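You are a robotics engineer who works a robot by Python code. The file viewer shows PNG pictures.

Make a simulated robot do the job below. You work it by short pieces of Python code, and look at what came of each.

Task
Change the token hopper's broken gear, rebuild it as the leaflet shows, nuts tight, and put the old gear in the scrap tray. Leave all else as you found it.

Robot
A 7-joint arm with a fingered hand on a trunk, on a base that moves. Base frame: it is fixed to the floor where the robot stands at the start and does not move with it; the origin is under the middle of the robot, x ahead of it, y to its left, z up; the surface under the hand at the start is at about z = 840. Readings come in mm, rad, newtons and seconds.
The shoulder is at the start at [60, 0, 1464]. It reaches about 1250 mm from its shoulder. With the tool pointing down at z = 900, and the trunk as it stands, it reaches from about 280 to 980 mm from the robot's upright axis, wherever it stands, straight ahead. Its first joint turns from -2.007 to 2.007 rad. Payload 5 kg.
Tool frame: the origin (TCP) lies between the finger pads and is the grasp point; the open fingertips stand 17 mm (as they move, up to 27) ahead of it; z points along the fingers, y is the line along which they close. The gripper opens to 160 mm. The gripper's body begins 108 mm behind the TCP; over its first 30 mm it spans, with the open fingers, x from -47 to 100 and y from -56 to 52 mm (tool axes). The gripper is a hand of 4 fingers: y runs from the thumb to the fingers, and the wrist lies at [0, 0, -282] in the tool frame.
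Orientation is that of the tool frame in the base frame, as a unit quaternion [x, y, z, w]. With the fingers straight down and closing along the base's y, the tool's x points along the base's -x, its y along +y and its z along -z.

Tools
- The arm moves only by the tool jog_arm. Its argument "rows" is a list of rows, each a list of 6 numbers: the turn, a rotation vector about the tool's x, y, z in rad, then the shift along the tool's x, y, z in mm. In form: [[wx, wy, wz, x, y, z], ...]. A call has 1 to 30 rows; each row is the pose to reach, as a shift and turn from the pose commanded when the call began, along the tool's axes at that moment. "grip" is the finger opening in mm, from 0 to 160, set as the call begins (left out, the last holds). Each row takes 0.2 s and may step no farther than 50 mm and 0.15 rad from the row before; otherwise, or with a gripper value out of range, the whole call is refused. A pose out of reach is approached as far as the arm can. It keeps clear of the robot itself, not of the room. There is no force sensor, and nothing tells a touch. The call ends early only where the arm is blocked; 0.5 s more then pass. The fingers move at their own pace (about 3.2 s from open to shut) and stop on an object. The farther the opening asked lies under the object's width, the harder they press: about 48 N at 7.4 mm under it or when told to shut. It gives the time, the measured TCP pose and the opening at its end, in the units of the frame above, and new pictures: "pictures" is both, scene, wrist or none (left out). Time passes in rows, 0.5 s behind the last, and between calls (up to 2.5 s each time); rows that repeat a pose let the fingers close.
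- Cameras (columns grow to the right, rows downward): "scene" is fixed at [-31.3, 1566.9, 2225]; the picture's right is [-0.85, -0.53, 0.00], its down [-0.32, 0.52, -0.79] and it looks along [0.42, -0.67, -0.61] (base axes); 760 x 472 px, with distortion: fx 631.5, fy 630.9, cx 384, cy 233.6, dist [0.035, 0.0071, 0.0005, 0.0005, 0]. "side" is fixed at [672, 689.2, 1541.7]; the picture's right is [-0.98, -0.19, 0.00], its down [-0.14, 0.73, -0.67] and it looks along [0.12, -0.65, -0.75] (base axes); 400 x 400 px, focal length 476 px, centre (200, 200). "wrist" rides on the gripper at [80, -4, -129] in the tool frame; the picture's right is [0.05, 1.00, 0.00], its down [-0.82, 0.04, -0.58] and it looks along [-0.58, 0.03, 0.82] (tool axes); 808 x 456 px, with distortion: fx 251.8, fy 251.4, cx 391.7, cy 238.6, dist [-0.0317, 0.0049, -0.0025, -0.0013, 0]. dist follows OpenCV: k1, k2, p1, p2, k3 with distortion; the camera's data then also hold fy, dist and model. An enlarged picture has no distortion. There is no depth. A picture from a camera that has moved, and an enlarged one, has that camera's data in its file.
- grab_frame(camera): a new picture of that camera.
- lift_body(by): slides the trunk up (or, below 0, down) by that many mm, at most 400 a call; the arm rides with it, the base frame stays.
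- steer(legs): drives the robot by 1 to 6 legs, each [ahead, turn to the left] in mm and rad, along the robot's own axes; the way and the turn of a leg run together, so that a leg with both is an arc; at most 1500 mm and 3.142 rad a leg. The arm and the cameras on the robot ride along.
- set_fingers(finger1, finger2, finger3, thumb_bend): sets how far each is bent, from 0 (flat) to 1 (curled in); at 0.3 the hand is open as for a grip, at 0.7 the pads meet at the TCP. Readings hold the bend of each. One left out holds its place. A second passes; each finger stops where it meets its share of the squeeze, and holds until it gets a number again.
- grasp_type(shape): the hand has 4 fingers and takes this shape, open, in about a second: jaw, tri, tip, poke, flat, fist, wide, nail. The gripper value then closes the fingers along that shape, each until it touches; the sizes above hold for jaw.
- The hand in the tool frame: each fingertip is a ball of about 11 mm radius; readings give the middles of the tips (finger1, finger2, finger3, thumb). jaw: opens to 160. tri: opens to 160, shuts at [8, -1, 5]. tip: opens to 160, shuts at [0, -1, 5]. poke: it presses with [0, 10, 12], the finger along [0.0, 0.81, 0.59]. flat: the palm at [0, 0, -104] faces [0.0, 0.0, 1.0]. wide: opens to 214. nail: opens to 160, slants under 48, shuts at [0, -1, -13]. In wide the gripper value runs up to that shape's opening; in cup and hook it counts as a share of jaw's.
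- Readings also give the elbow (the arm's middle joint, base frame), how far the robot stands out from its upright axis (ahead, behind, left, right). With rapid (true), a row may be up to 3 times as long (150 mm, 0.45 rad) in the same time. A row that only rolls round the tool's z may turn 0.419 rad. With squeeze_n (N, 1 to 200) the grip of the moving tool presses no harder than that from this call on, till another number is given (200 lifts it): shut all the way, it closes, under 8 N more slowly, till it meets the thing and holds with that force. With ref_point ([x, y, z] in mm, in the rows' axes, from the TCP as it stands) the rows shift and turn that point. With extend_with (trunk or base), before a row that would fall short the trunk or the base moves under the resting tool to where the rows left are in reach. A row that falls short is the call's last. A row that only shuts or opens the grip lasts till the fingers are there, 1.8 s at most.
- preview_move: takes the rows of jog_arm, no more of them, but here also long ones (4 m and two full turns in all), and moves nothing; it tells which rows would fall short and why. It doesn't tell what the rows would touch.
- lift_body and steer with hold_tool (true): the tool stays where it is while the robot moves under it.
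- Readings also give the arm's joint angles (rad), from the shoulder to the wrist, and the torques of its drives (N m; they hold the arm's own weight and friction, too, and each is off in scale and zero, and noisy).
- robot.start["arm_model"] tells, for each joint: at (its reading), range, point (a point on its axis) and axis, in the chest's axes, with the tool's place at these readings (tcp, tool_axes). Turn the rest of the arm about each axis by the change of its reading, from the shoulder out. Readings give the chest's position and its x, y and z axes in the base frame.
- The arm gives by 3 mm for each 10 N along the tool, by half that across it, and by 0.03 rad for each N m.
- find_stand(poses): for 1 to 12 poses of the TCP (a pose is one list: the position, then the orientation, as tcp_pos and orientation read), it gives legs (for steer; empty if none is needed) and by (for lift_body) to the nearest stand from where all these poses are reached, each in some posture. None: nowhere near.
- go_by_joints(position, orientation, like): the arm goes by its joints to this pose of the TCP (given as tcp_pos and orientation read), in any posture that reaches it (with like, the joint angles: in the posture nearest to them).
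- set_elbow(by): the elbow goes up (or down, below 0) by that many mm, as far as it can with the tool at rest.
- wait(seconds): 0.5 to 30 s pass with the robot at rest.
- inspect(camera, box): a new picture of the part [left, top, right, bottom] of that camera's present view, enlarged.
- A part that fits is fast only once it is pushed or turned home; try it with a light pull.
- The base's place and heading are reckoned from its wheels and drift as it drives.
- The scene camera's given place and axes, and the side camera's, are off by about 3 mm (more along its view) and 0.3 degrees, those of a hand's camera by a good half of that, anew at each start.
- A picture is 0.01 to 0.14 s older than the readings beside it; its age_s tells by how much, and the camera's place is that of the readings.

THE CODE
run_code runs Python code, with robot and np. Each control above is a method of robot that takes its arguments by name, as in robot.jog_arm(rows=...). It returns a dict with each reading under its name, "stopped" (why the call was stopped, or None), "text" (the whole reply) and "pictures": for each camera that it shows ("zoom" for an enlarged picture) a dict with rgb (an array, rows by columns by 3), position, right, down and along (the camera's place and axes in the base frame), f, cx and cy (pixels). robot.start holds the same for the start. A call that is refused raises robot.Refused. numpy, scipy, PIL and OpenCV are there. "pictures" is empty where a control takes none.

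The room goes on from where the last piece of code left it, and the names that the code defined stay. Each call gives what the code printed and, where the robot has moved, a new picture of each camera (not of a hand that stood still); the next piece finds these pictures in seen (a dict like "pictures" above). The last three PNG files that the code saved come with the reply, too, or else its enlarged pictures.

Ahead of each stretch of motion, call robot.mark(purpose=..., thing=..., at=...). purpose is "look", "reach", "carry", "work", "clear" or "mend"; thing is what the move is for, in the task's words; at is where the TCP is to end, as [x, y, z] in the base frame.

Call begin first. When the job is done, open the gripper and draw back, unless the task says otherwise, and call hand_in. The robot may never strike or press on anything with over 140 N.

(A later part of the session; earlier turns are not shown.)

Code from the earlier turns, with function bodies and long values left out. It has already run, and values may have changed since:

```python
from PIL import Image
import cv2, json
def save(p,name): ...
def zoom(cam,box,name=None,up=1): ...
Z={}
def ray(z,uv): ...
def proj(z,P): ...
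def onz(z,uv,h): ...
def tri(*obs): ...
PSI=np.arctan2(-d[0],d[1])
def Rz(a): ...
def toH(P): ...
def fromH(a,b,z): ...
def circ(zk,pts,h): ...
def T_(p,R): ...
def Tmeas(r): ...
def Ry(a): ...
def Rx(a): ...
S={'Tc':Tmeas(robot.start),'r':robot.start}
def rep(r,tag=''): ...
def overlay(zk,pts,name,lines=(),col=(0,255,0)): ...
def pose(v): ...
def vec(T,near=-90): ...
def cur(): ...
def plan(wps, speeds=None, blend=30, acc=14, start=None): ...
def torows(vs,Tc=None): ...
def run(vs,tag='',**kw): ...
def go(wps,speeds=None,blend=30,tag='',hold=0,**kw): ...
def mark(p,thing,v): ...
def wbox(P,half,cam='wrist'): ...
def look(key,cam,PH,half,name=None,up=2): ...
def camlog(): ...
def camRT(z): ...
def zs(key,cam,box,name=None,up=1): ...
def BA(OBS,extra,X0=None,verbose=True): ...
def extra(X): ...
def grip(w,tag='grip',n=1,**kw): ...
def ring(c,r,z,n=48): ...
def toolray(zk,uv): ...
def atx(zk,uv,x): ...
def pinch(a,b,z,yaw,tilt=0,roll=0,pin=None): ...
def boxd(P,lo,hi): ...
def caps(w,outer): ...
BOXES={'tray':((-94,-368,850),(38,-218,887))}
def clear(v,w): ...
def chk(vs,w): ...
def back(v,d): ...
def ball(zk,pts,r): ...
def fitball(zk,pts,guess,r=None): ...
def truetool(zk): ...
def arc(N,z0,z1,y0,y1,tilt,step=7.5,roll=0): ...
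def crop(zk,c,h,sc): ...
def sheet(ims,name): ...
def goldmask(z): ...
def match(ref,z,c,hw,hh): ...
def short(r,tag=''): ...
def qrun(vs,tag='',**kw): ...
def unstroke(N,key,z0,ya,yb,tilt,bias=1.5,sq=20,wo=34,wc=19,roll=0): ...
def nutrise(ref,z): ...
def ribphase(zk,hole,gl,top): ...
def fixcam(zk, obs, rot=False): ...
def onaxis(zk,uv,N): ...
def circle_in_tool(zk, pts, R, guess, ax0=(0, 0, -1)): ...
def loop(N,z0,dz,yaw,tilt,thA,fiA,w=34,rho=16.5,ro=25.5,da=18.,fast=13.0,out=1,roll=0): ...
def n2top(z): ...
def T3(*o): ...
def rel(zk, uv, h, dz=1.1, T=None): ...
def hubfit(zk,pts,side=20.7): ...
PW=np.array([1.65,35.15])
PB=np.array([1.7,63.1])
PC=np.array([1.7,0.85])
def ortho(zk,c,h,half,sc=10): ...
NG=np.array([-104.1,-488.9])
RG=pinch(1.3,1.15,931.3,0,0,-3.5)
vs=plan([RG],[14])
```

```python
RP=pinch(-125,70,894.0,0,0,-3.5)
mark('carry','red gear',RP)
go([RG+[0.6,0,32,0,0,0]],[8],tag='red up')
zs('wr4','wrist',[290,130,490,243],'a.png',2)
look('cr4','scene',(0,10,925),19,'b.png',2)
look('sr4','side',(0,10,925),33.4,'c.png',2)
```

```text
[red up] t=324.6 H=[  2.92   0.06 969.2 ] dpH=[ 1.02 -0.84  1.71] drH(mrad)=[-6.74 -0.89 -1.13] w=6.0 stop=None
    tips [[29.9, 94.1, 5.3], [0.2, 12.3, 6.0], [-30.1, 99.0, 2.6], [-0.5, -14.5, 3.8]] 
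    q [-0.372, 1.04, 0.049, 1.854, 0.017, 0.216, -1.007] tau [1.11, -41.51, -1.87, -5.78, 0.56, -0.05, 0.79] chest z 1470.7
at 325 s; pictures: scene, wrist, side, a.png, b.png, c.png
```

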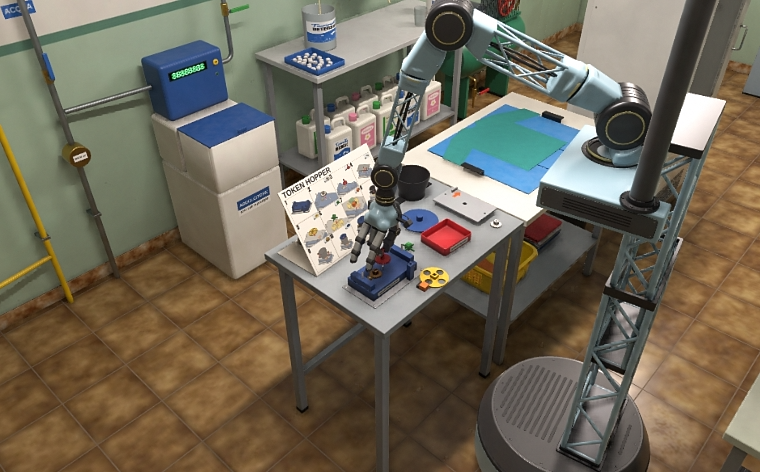

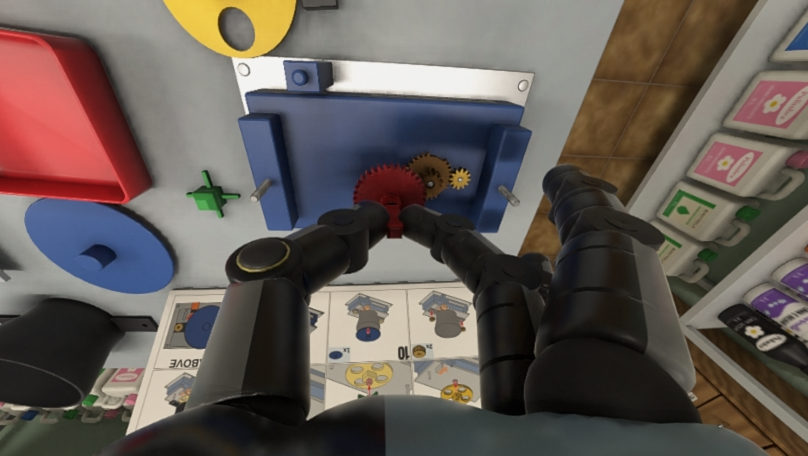

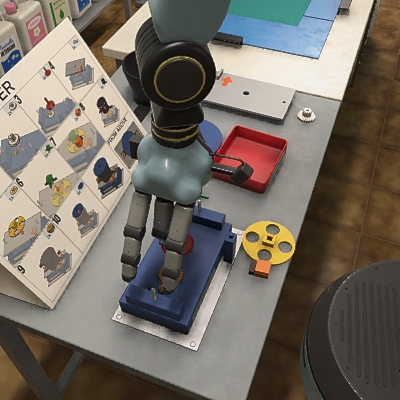

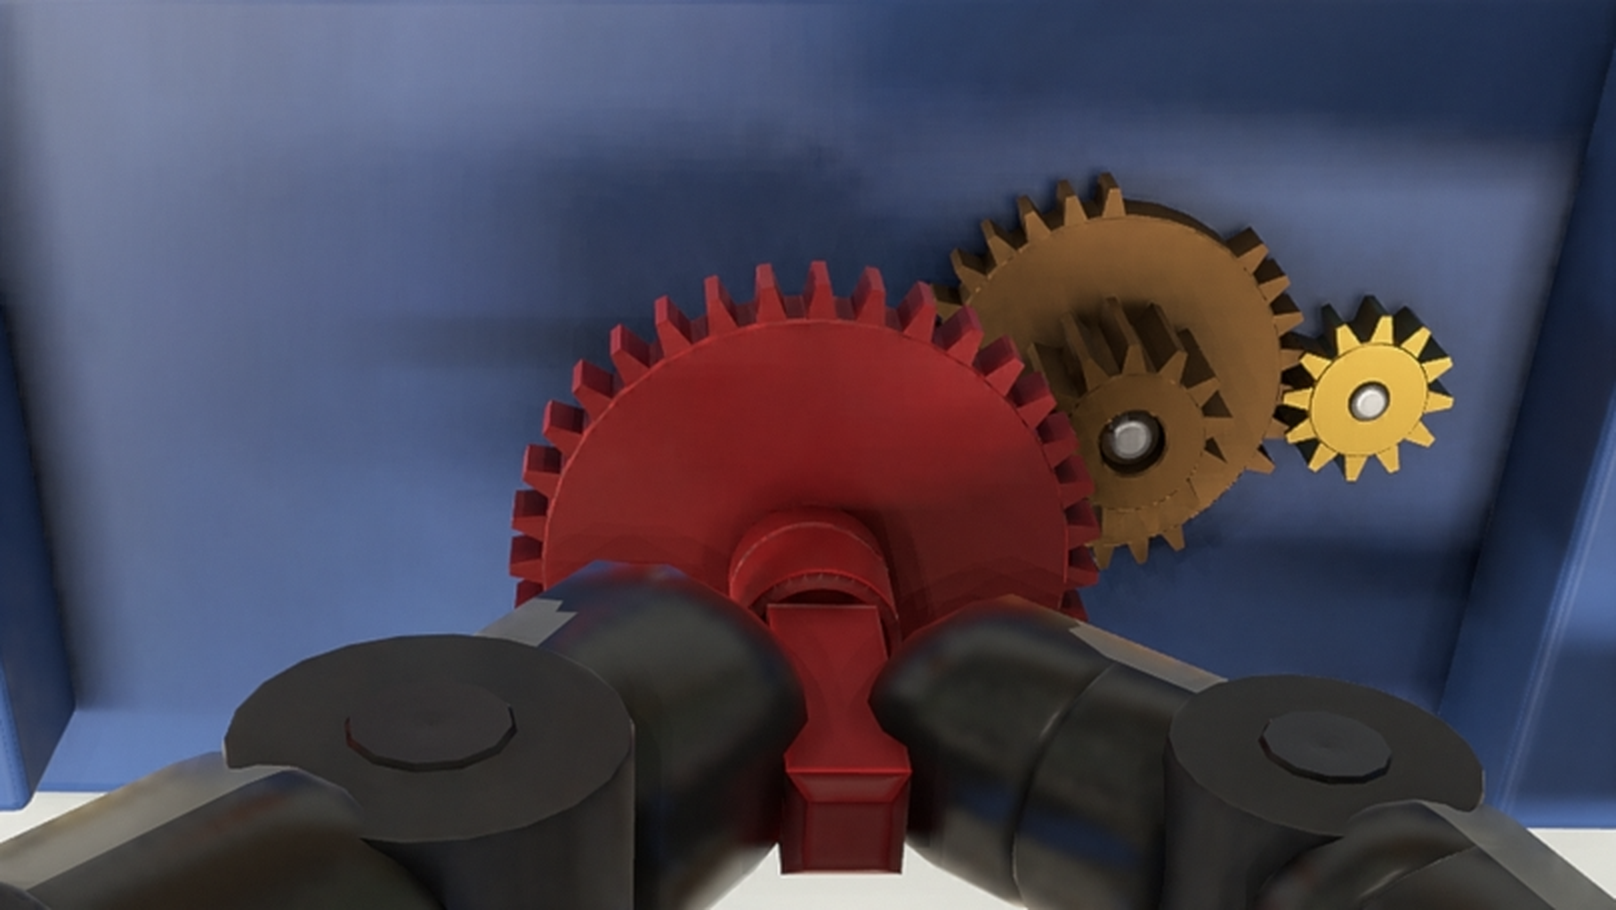

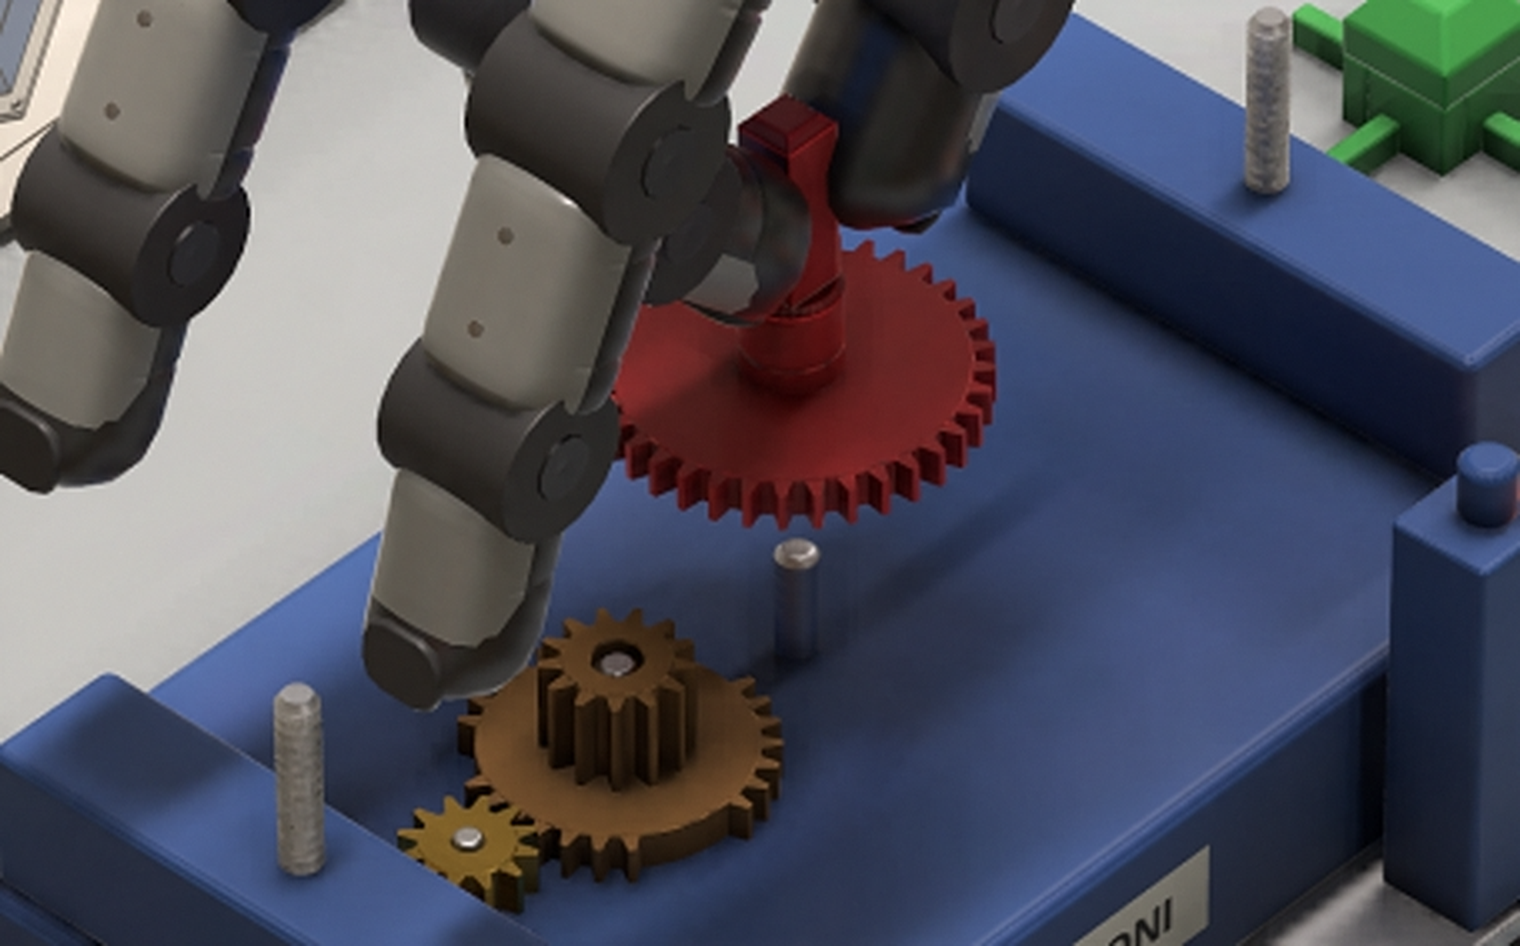

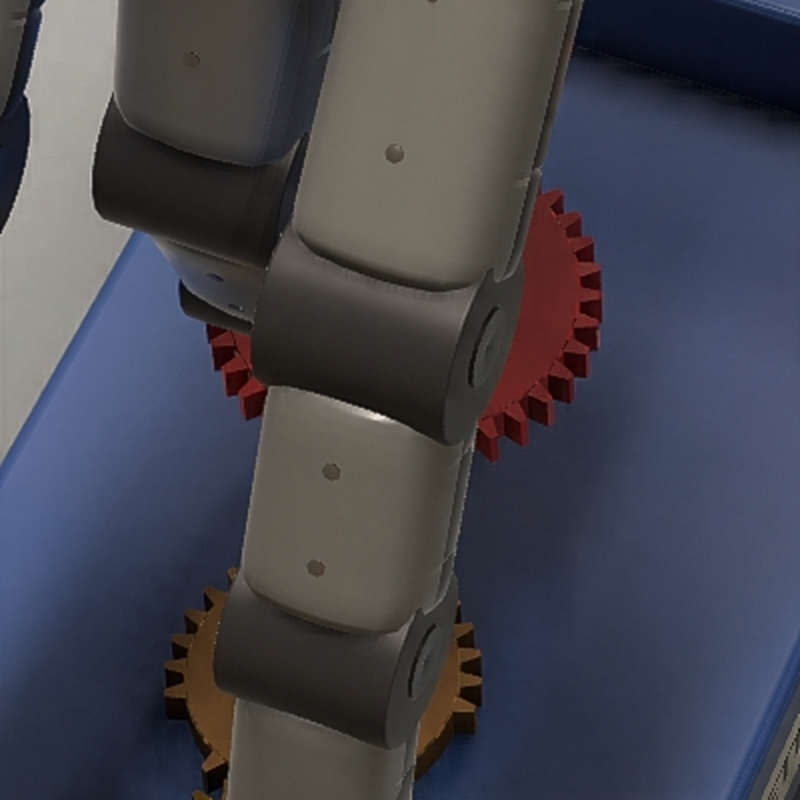

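```python
print(onaxis('cr4',(796,550),PC),onaxis('cr4',(798,648),PC),'w',np.linalg.norm(onaxis('cr4',(775,560),PC)-onaxis('cr4',(818,560),PC)))
print('collar seam',onaxis('cgear',(931,345),PC),'wheel top',onaxis('cgear',(931,352),PC))
zs('lf3','scene',[325,168,385,205],'a.png',2)
zs('lf3s','side',[15,70,85,140],'b.png',3)
```

```text
[  1.95   1.08 905.22] [  1.79   0.93 888.48] w 5.572814788897403
collar seam [  1.7    0.85 903.93] wheel top [  1.7    0.85 902.74]
at 325 s; pictures: a.png, b.png
```

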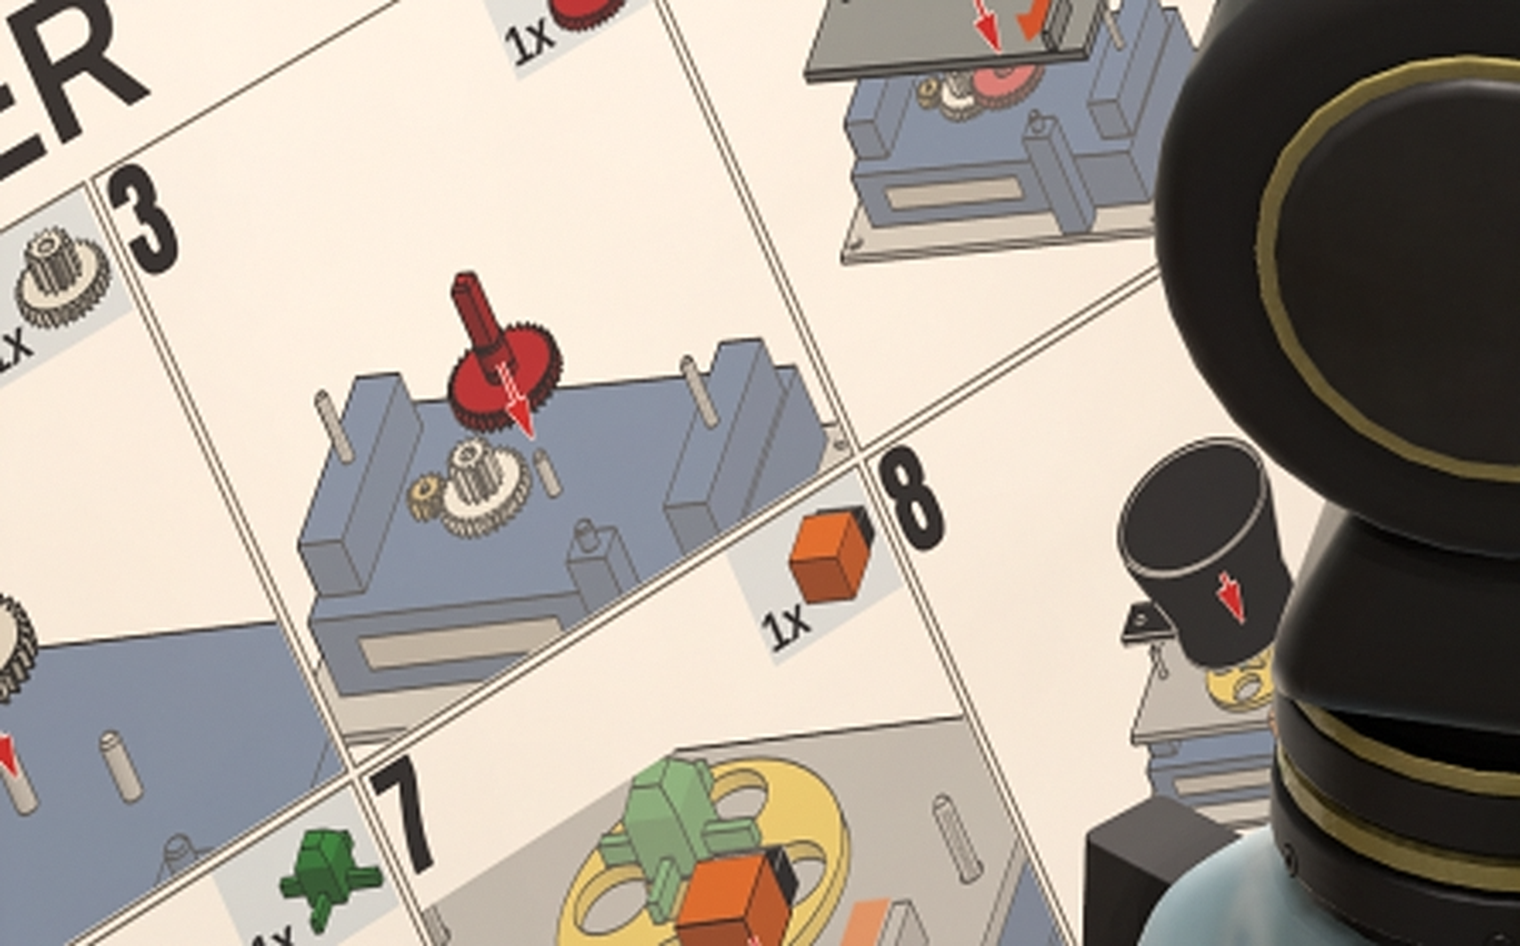

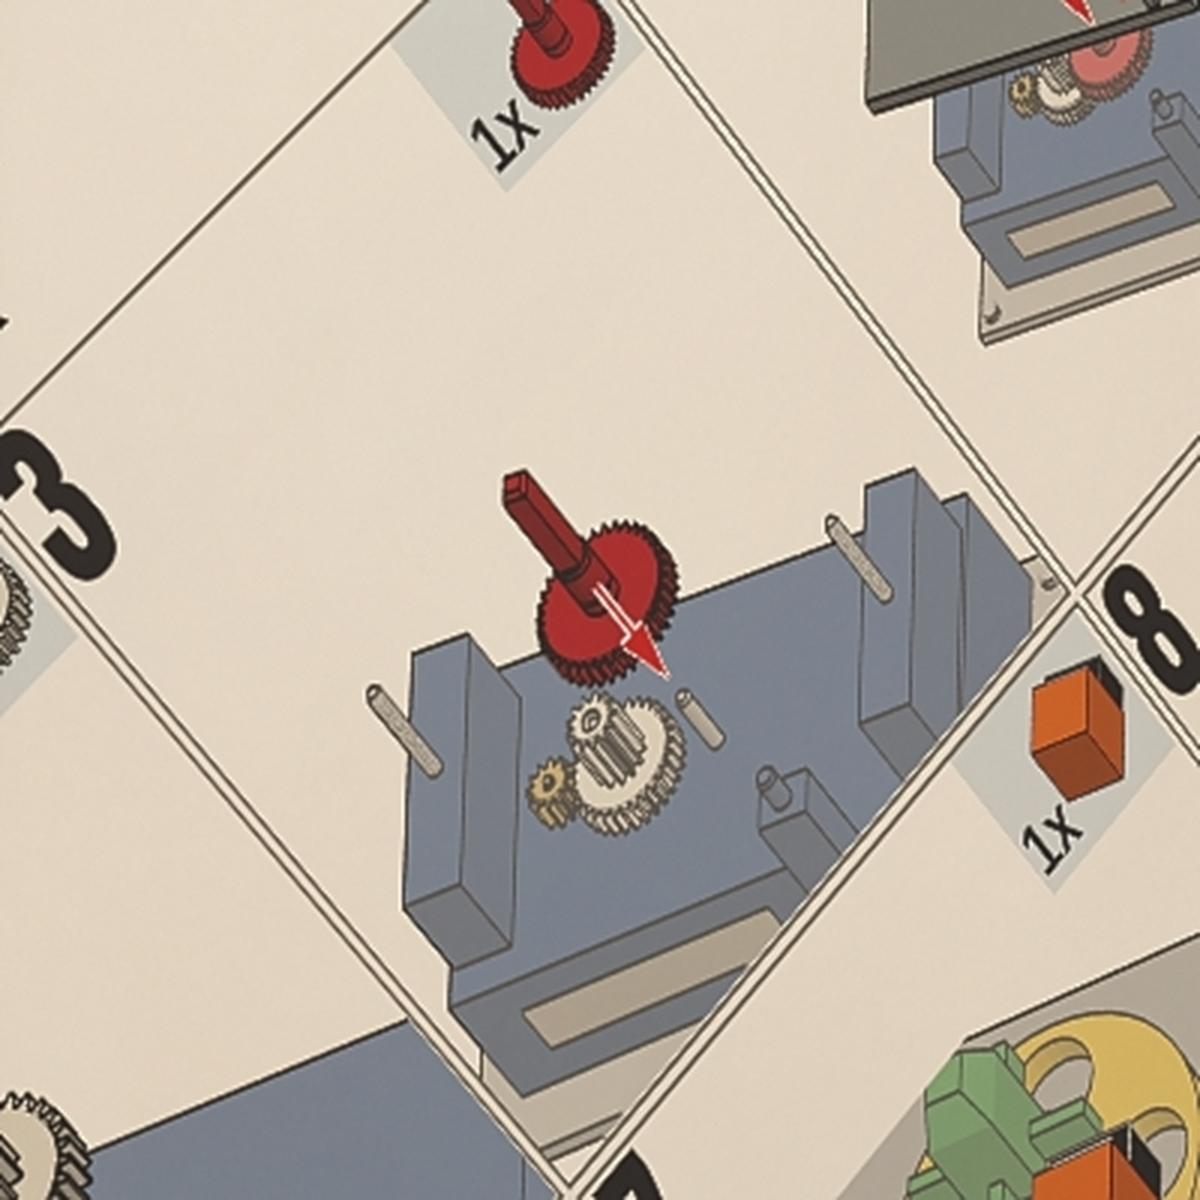

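```python
RP=pinch(-122,60,892.6,0,0,-3.5)
mark('carry','red gear',RP)
vs=plan([RP+[0,0,76,0,0,0],RP+[0,0,10,0,0,0],RP],[28,22,5],blend=[28,4],acc=10)
chk(vs,6)
run(vs,'red down')
zs('wr5','wrist',[290,130,490,243],'a.png',2)
look('cr5','scene',(-122,60,870),19,'b.png',2)
```

```text
11 rows; clearance bowl,deck,orange,rib,leaflet,table,boxes [1009.    42.1   44.2 1009.   173.9   30.5   17.5] [ 0 10 10  0  0 10  1]
[red down] t=327.0 H=[-122.17   61.85  898.4 ] dpH=[-0.17  2.1   1.61] drH(mrad)=[0.85 3.78 1.  ] w=6.4 stop=None
    tips [[29.9, 94.1, 5.3], [-0.1, 12.6, 4.7], [-30.1, 99.0, 2.6], [-0.5, -14.5, 3.8]] 
    q [-0.583, 1.148, 0.047, 1.916, 0.073, 0.035, -0.857] tau [1.21, -39.84, -1.04, -3.11, 0.35, -0.28, 0.77] chest z 1470.9
at 327 s; pictures: scene, wrist, side, a.png, b.png
```

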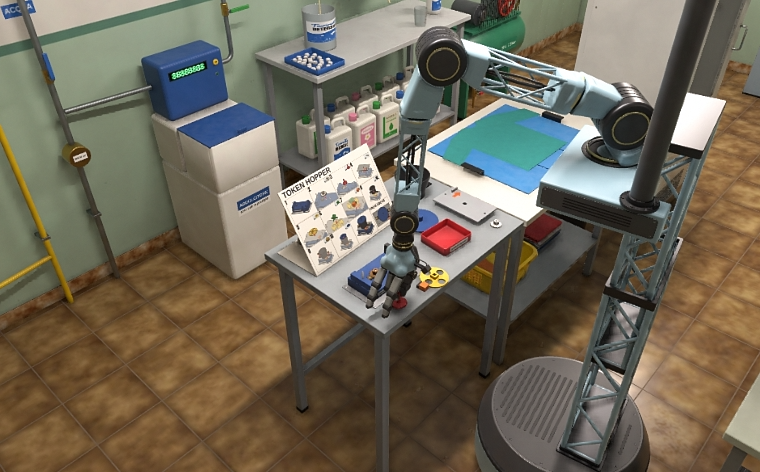

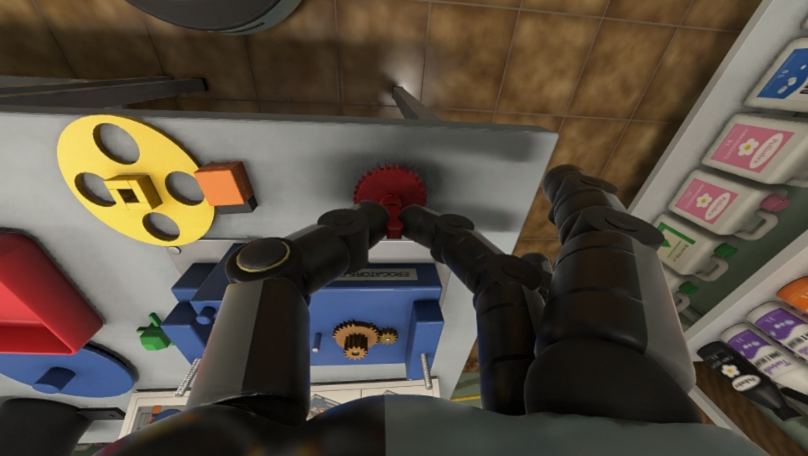

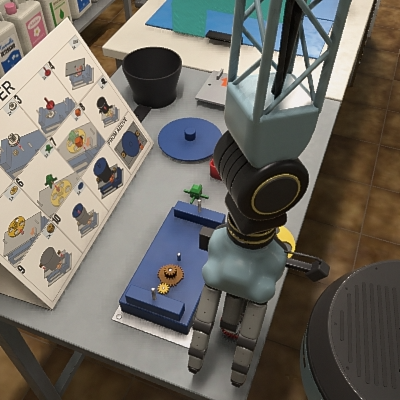

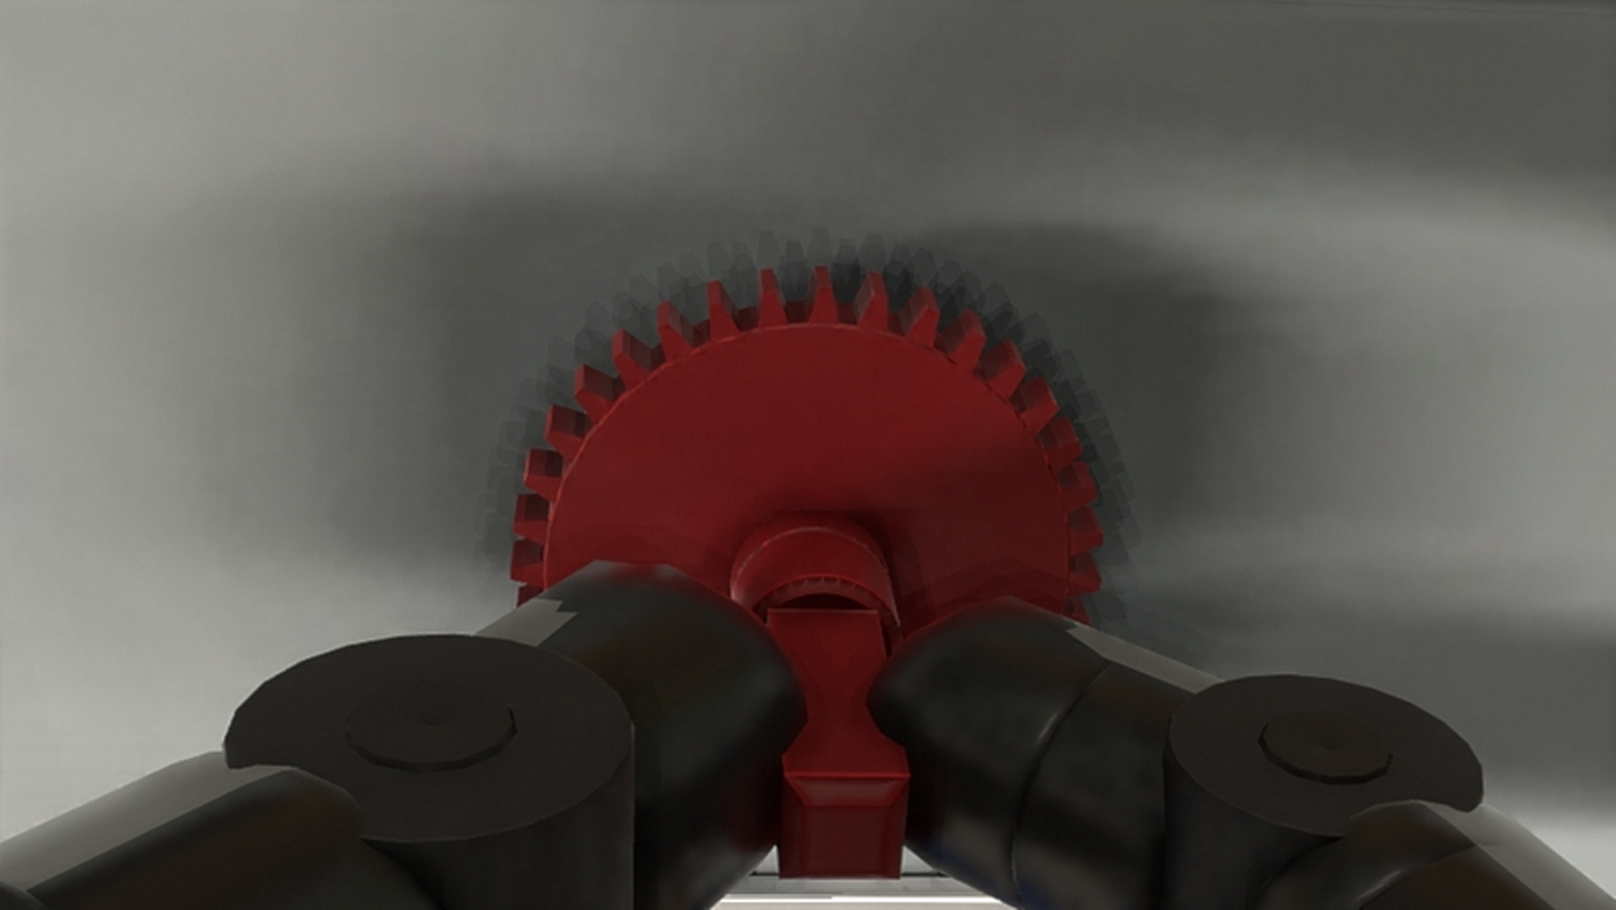

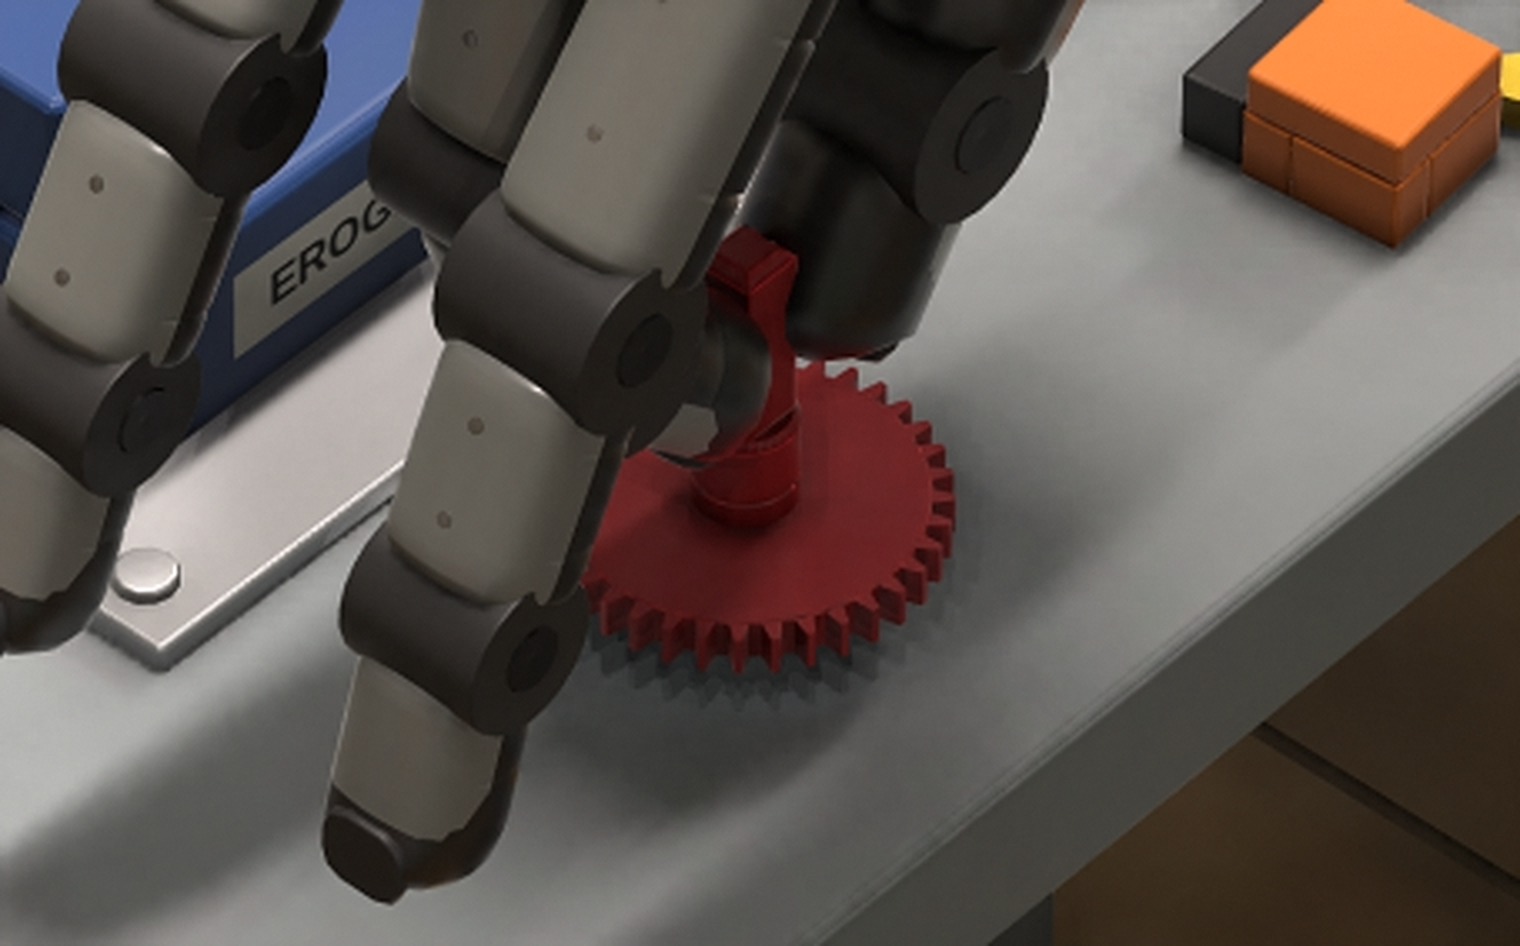

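```python
mark('clear','red gear',RP+[0,0,45,0,0,0])
go([RP+[0,0,0.8,0,0,0]],[2],tag='release red',grip=24,hold=3)
zs('wr6','wrist',[290,130,490,243],'a.png',2)
BOXES['red']=((-149,33,850),(-95,88,866)); 
OG=pinch(1.3,35.3,904.6,-90,0,-3)
mark('reach','old gear',OG)
vs=plan([RP+[0,0,68,0,0,0],(1.3,35.3,966,-90,0,-3),(1.3,35.3,940,-90,0,-3)],[25,40,14],blend=[22,20])
chk(vs[2:],32)
run(vs,'over old',grip=32)
zs('wq1','wrist',[290,130,490,243],'b.png',2)
zs('wq1f','wrist',[0,0,808,456],'c.png',2)
```

```text
[release red] t=329.0 H=[-120.32   60.67  897.8 ] dpH=[1.68 0.93 0.21] drH(mrad)=[0.85 3.78 1.  ] w=25.2 stop=None
    tips [[30.2, 125.0, -15.4], [-0.2, 22.2, 6.1], [-30.0, 124.6, -14.8], [-0.4, -25.0, 3.7]] 
    q [-0.581, 1.15, 0.047, 1.916, 0.073, 0.033, -0.859] tau [1.23, -41.11, -1.76, -3.21, 0.45, -0.17, 0.73] chest z 1470.8
17 rows; clearance bowl,deck,orange,rib,leaflet,table,boxes [1009.    36.4   63.5 1009.    83.8   73.4   14.1] [ 0 16  6  0 16 16  6]
[over old] t=333.3 H=[  1.19  36.06 941.2 ] dpH=[-0.11  0.76  1.2 ] drH(mrad)=[-1.    3.98 -5.33] w=32.4 stop=None
    tips [[30.2, 125.0, -15.4], [-0.1, 25.6, 6.3], [-30.0, 124.6, -14.8], [0.1, -29.1, 3.6]] 
    q [-0.707, 1.133, -0.269, 1.775, 0.785, 0.297, 0.024] tau [1.48, -43.1, -8.12, -5.53, 0.54, -0.37, 0.76] chest z 1470.7
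at 333 s; pictures: scene, wrist, side, a.png, b.png, c.png
```

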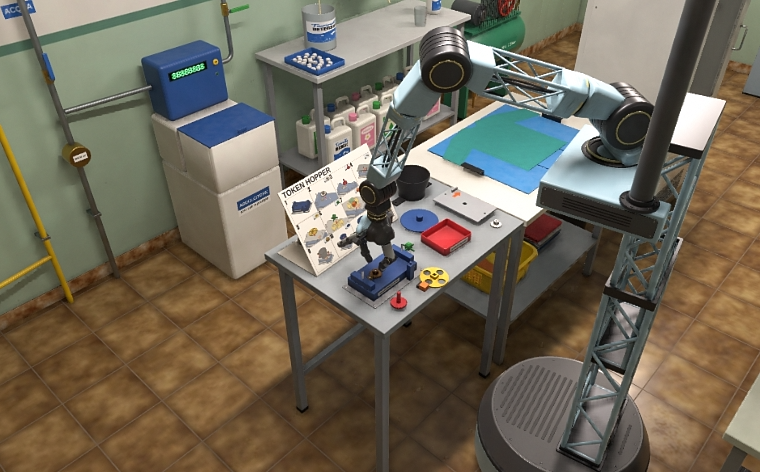

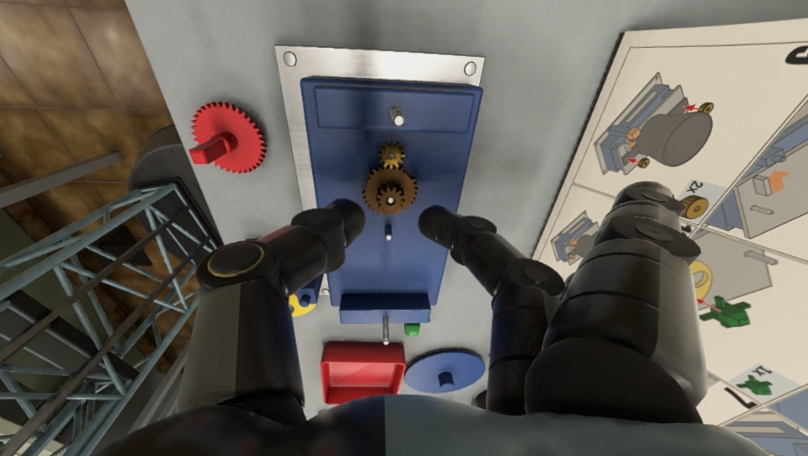

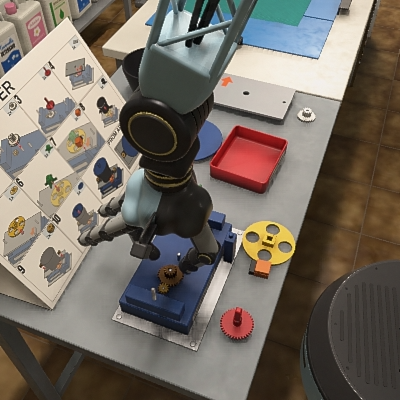

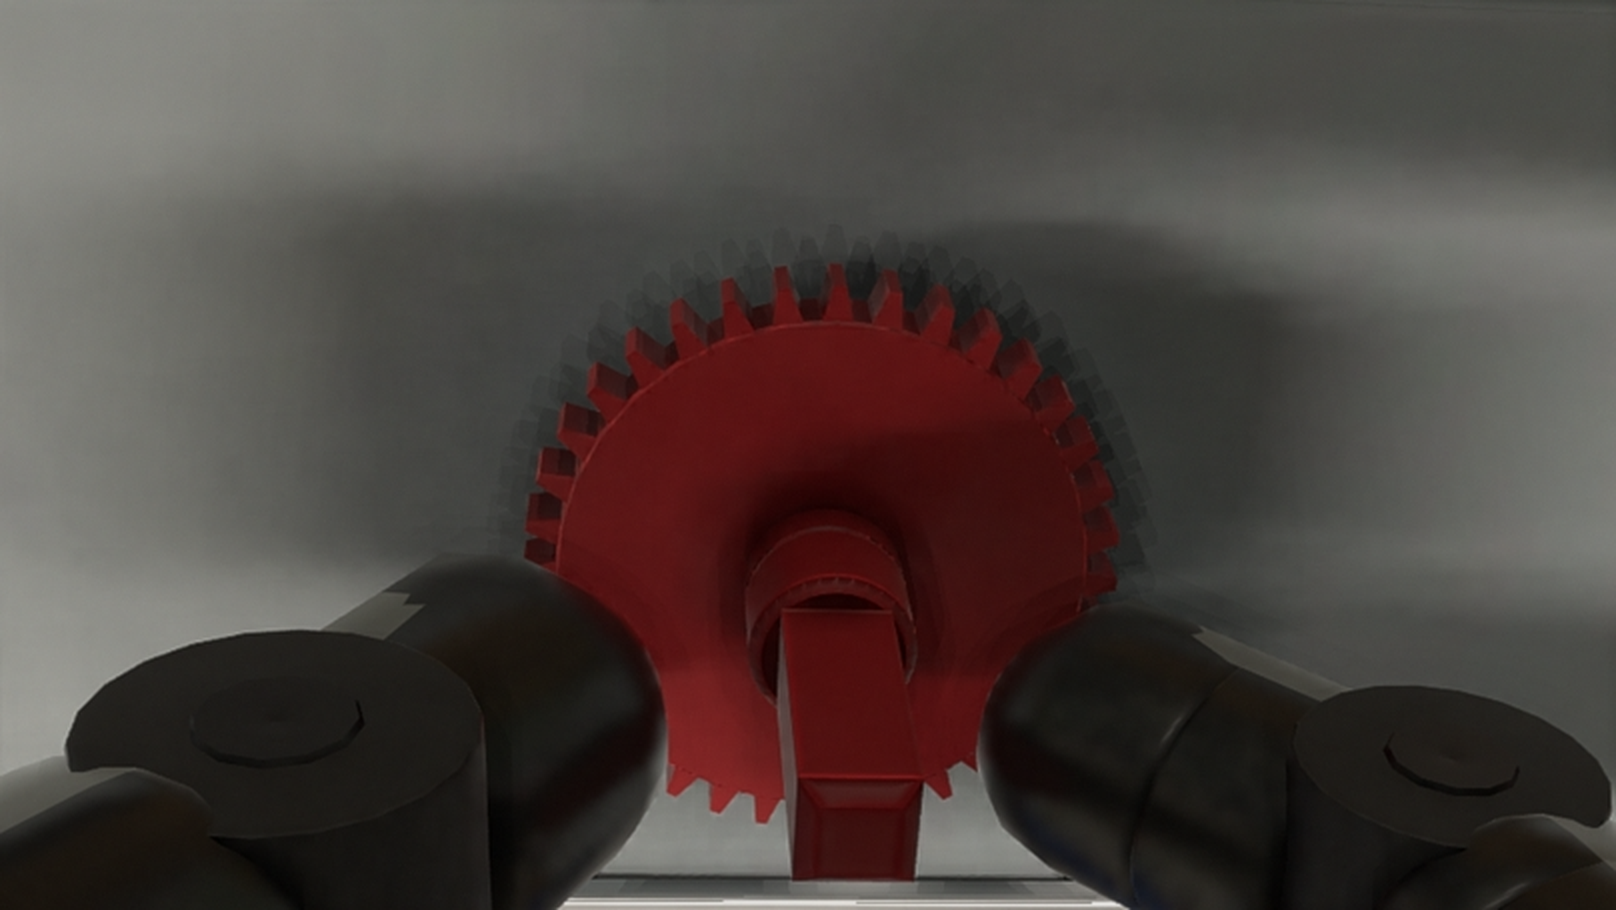

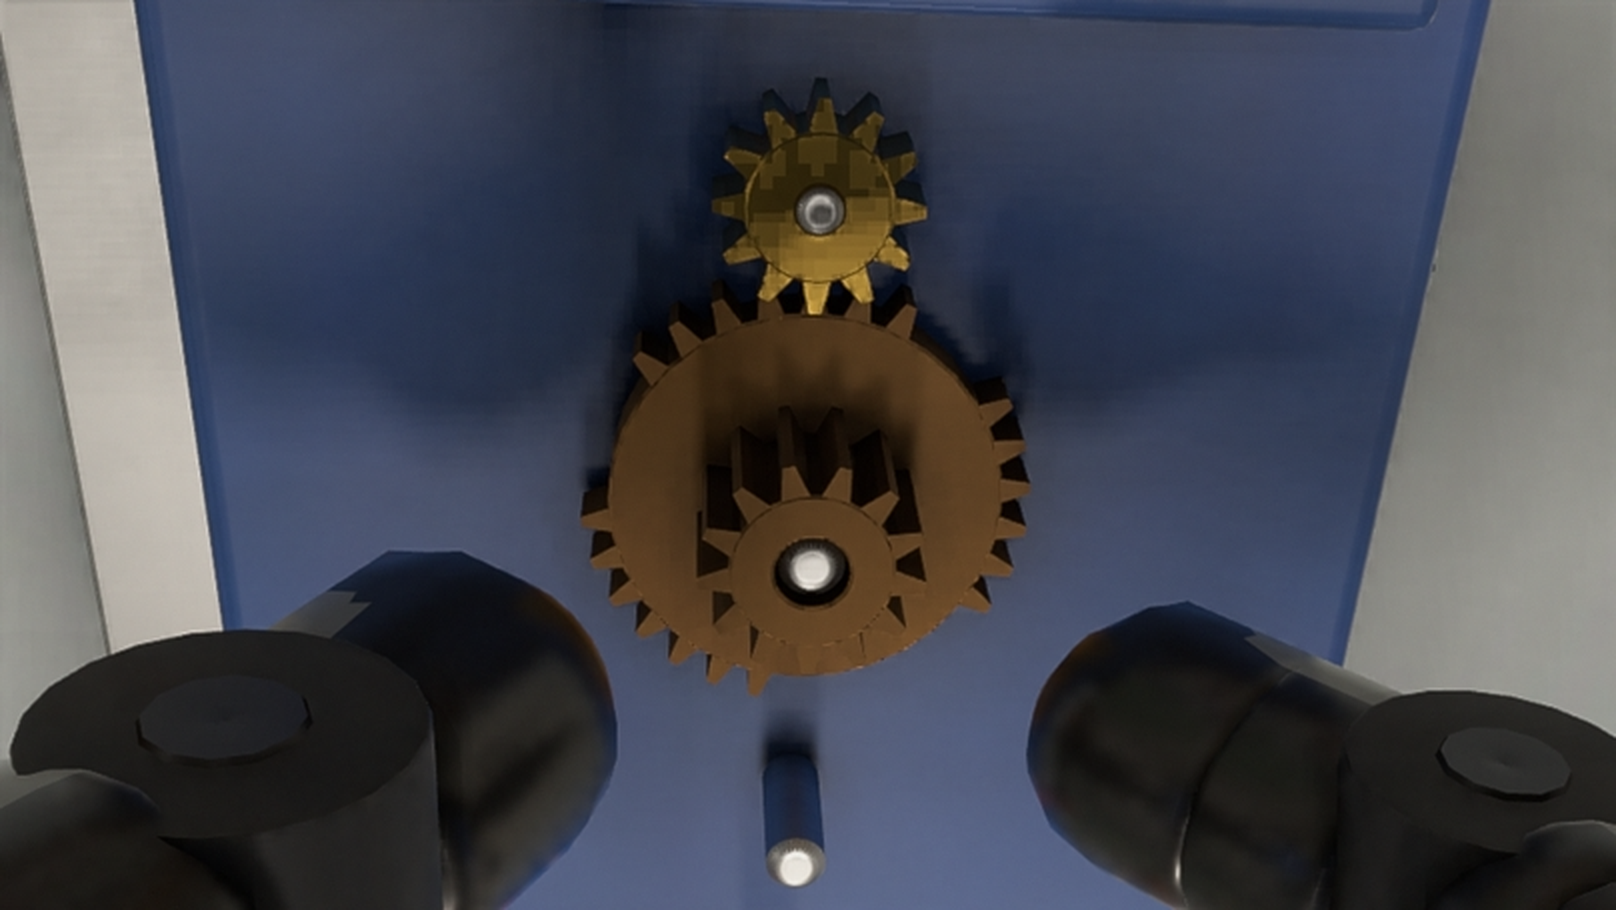

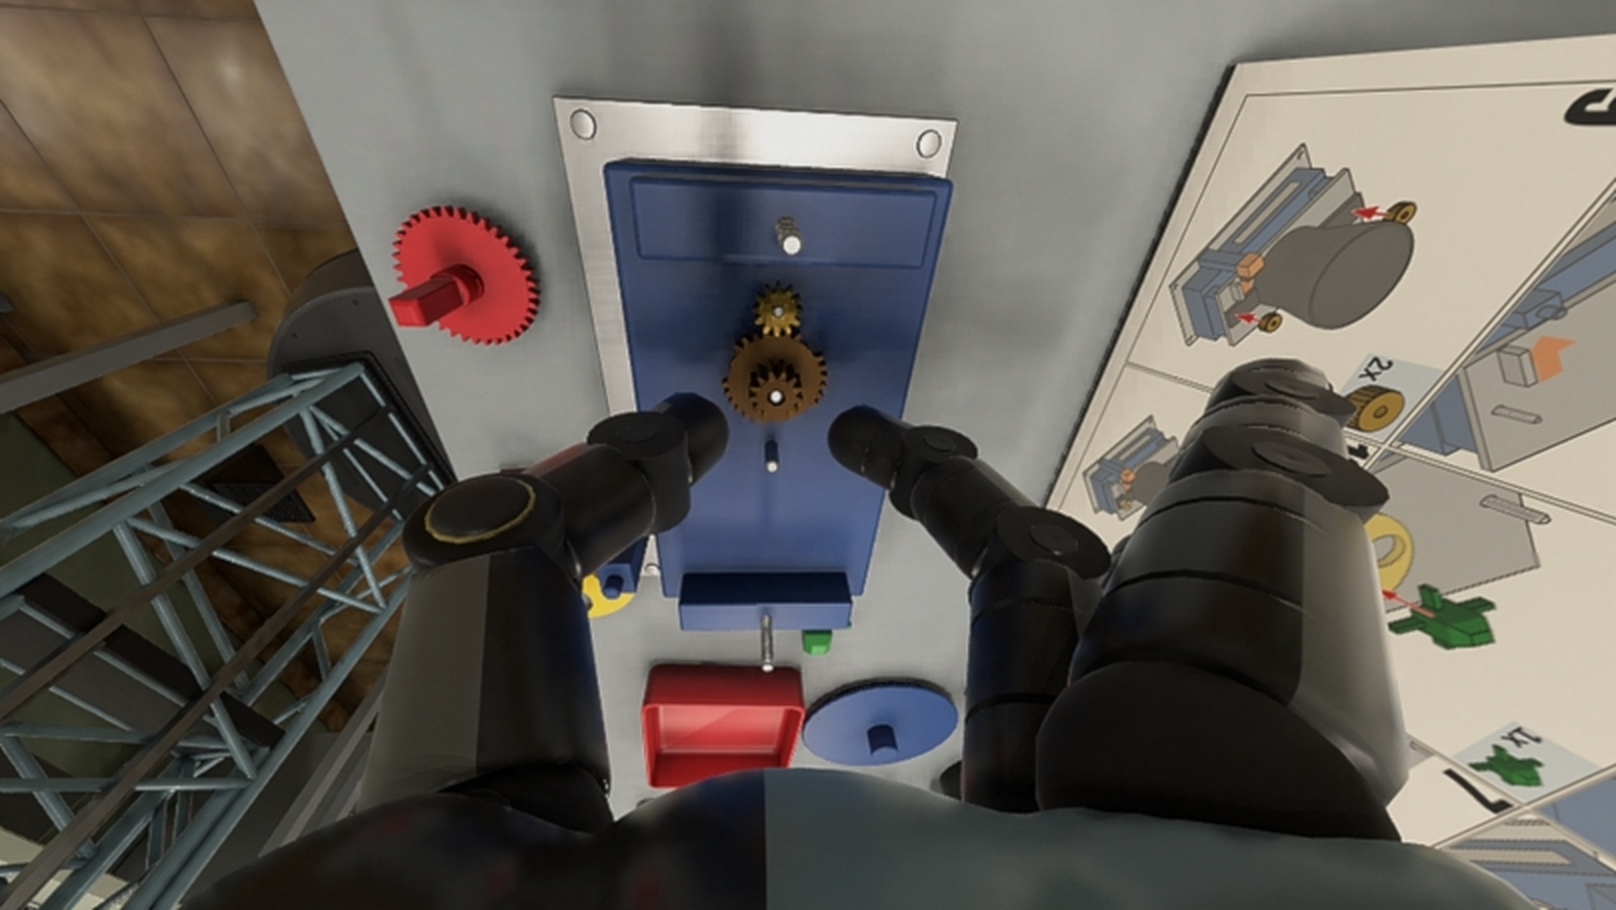

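```python
LM=dict(s1=(1.85,92.9,939.4),s2=(1.8,-91.0,939.5),pw=(*PW,907.6),pb=(*PB,896.4),pc=(*PC,905.2))
def where(zf,obsf,zz=None,obsz=()):
    o=[(LM.get(k,k),uv) for k,uv in obsf]
    if zz: Z[zz]['st']=Z[zf]['st']; o+=[(LM.get(k,k),uv,zz) for k,uv in obsz]
    x,e=fixcam(zf,o); tv=vec(truetool(zf),S['yaw']); print('true',np.round(tv,2),'off',np.round(tv-cur(),2),'res px',round(e,1)); return tv-cur()
off=where('wq1f',[('s1',(792,244)),('s2',(767,667)),('scrA',(929,143)),('scrB',(583,124))],'wq1',[('pw',(812,568)),('pb',(820,211)),('pc',(795,867))])
OG=pinch(PW[0]-off[0],PW[1]-off[1],906.0-1.6,-90,0,-3); print(OG)
mark('reach','old gear',OG)
go([OG],[12],tag='at old')
zs('wq2','wrist',[290,130,490,243],'a.png',2)
zs('wq2f','wrist',[0,0,808,456],'b.png',2)
```

```text
true [  1.02  35.22 941.   -90.25  -0.09  -2.8 ] off [-0.28 -0.08  1.   -0.25 -0.09  0.2 ] res px 1.3
[  1.71  35.23 908.59 -90.     0.    -3.  ]
[at old] t=334.5 H=[  3.24  35.44 909.1 ] dpH=[1.53 0.2  0.51] drH(mrad)=[-1.    3.98 -5.33] w=32.4 stop=None
    tips [[30.2, 125.0, -15.4], [-0.1, 25.6, 6.3], [-30.0, 124.6, -14.8], [0.1, -29.1, 3.6]] 
    q [-0.684, 1.189, -0.243, 1.735, 0.789, 0.269, 0.017] tau [1.93, -43.99, -7.13, -5.34, 0.54, -0.34, 0.72] chest z 1470.7
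at 334 s; pictures: scene, wrist, side, a.png, b.png
```

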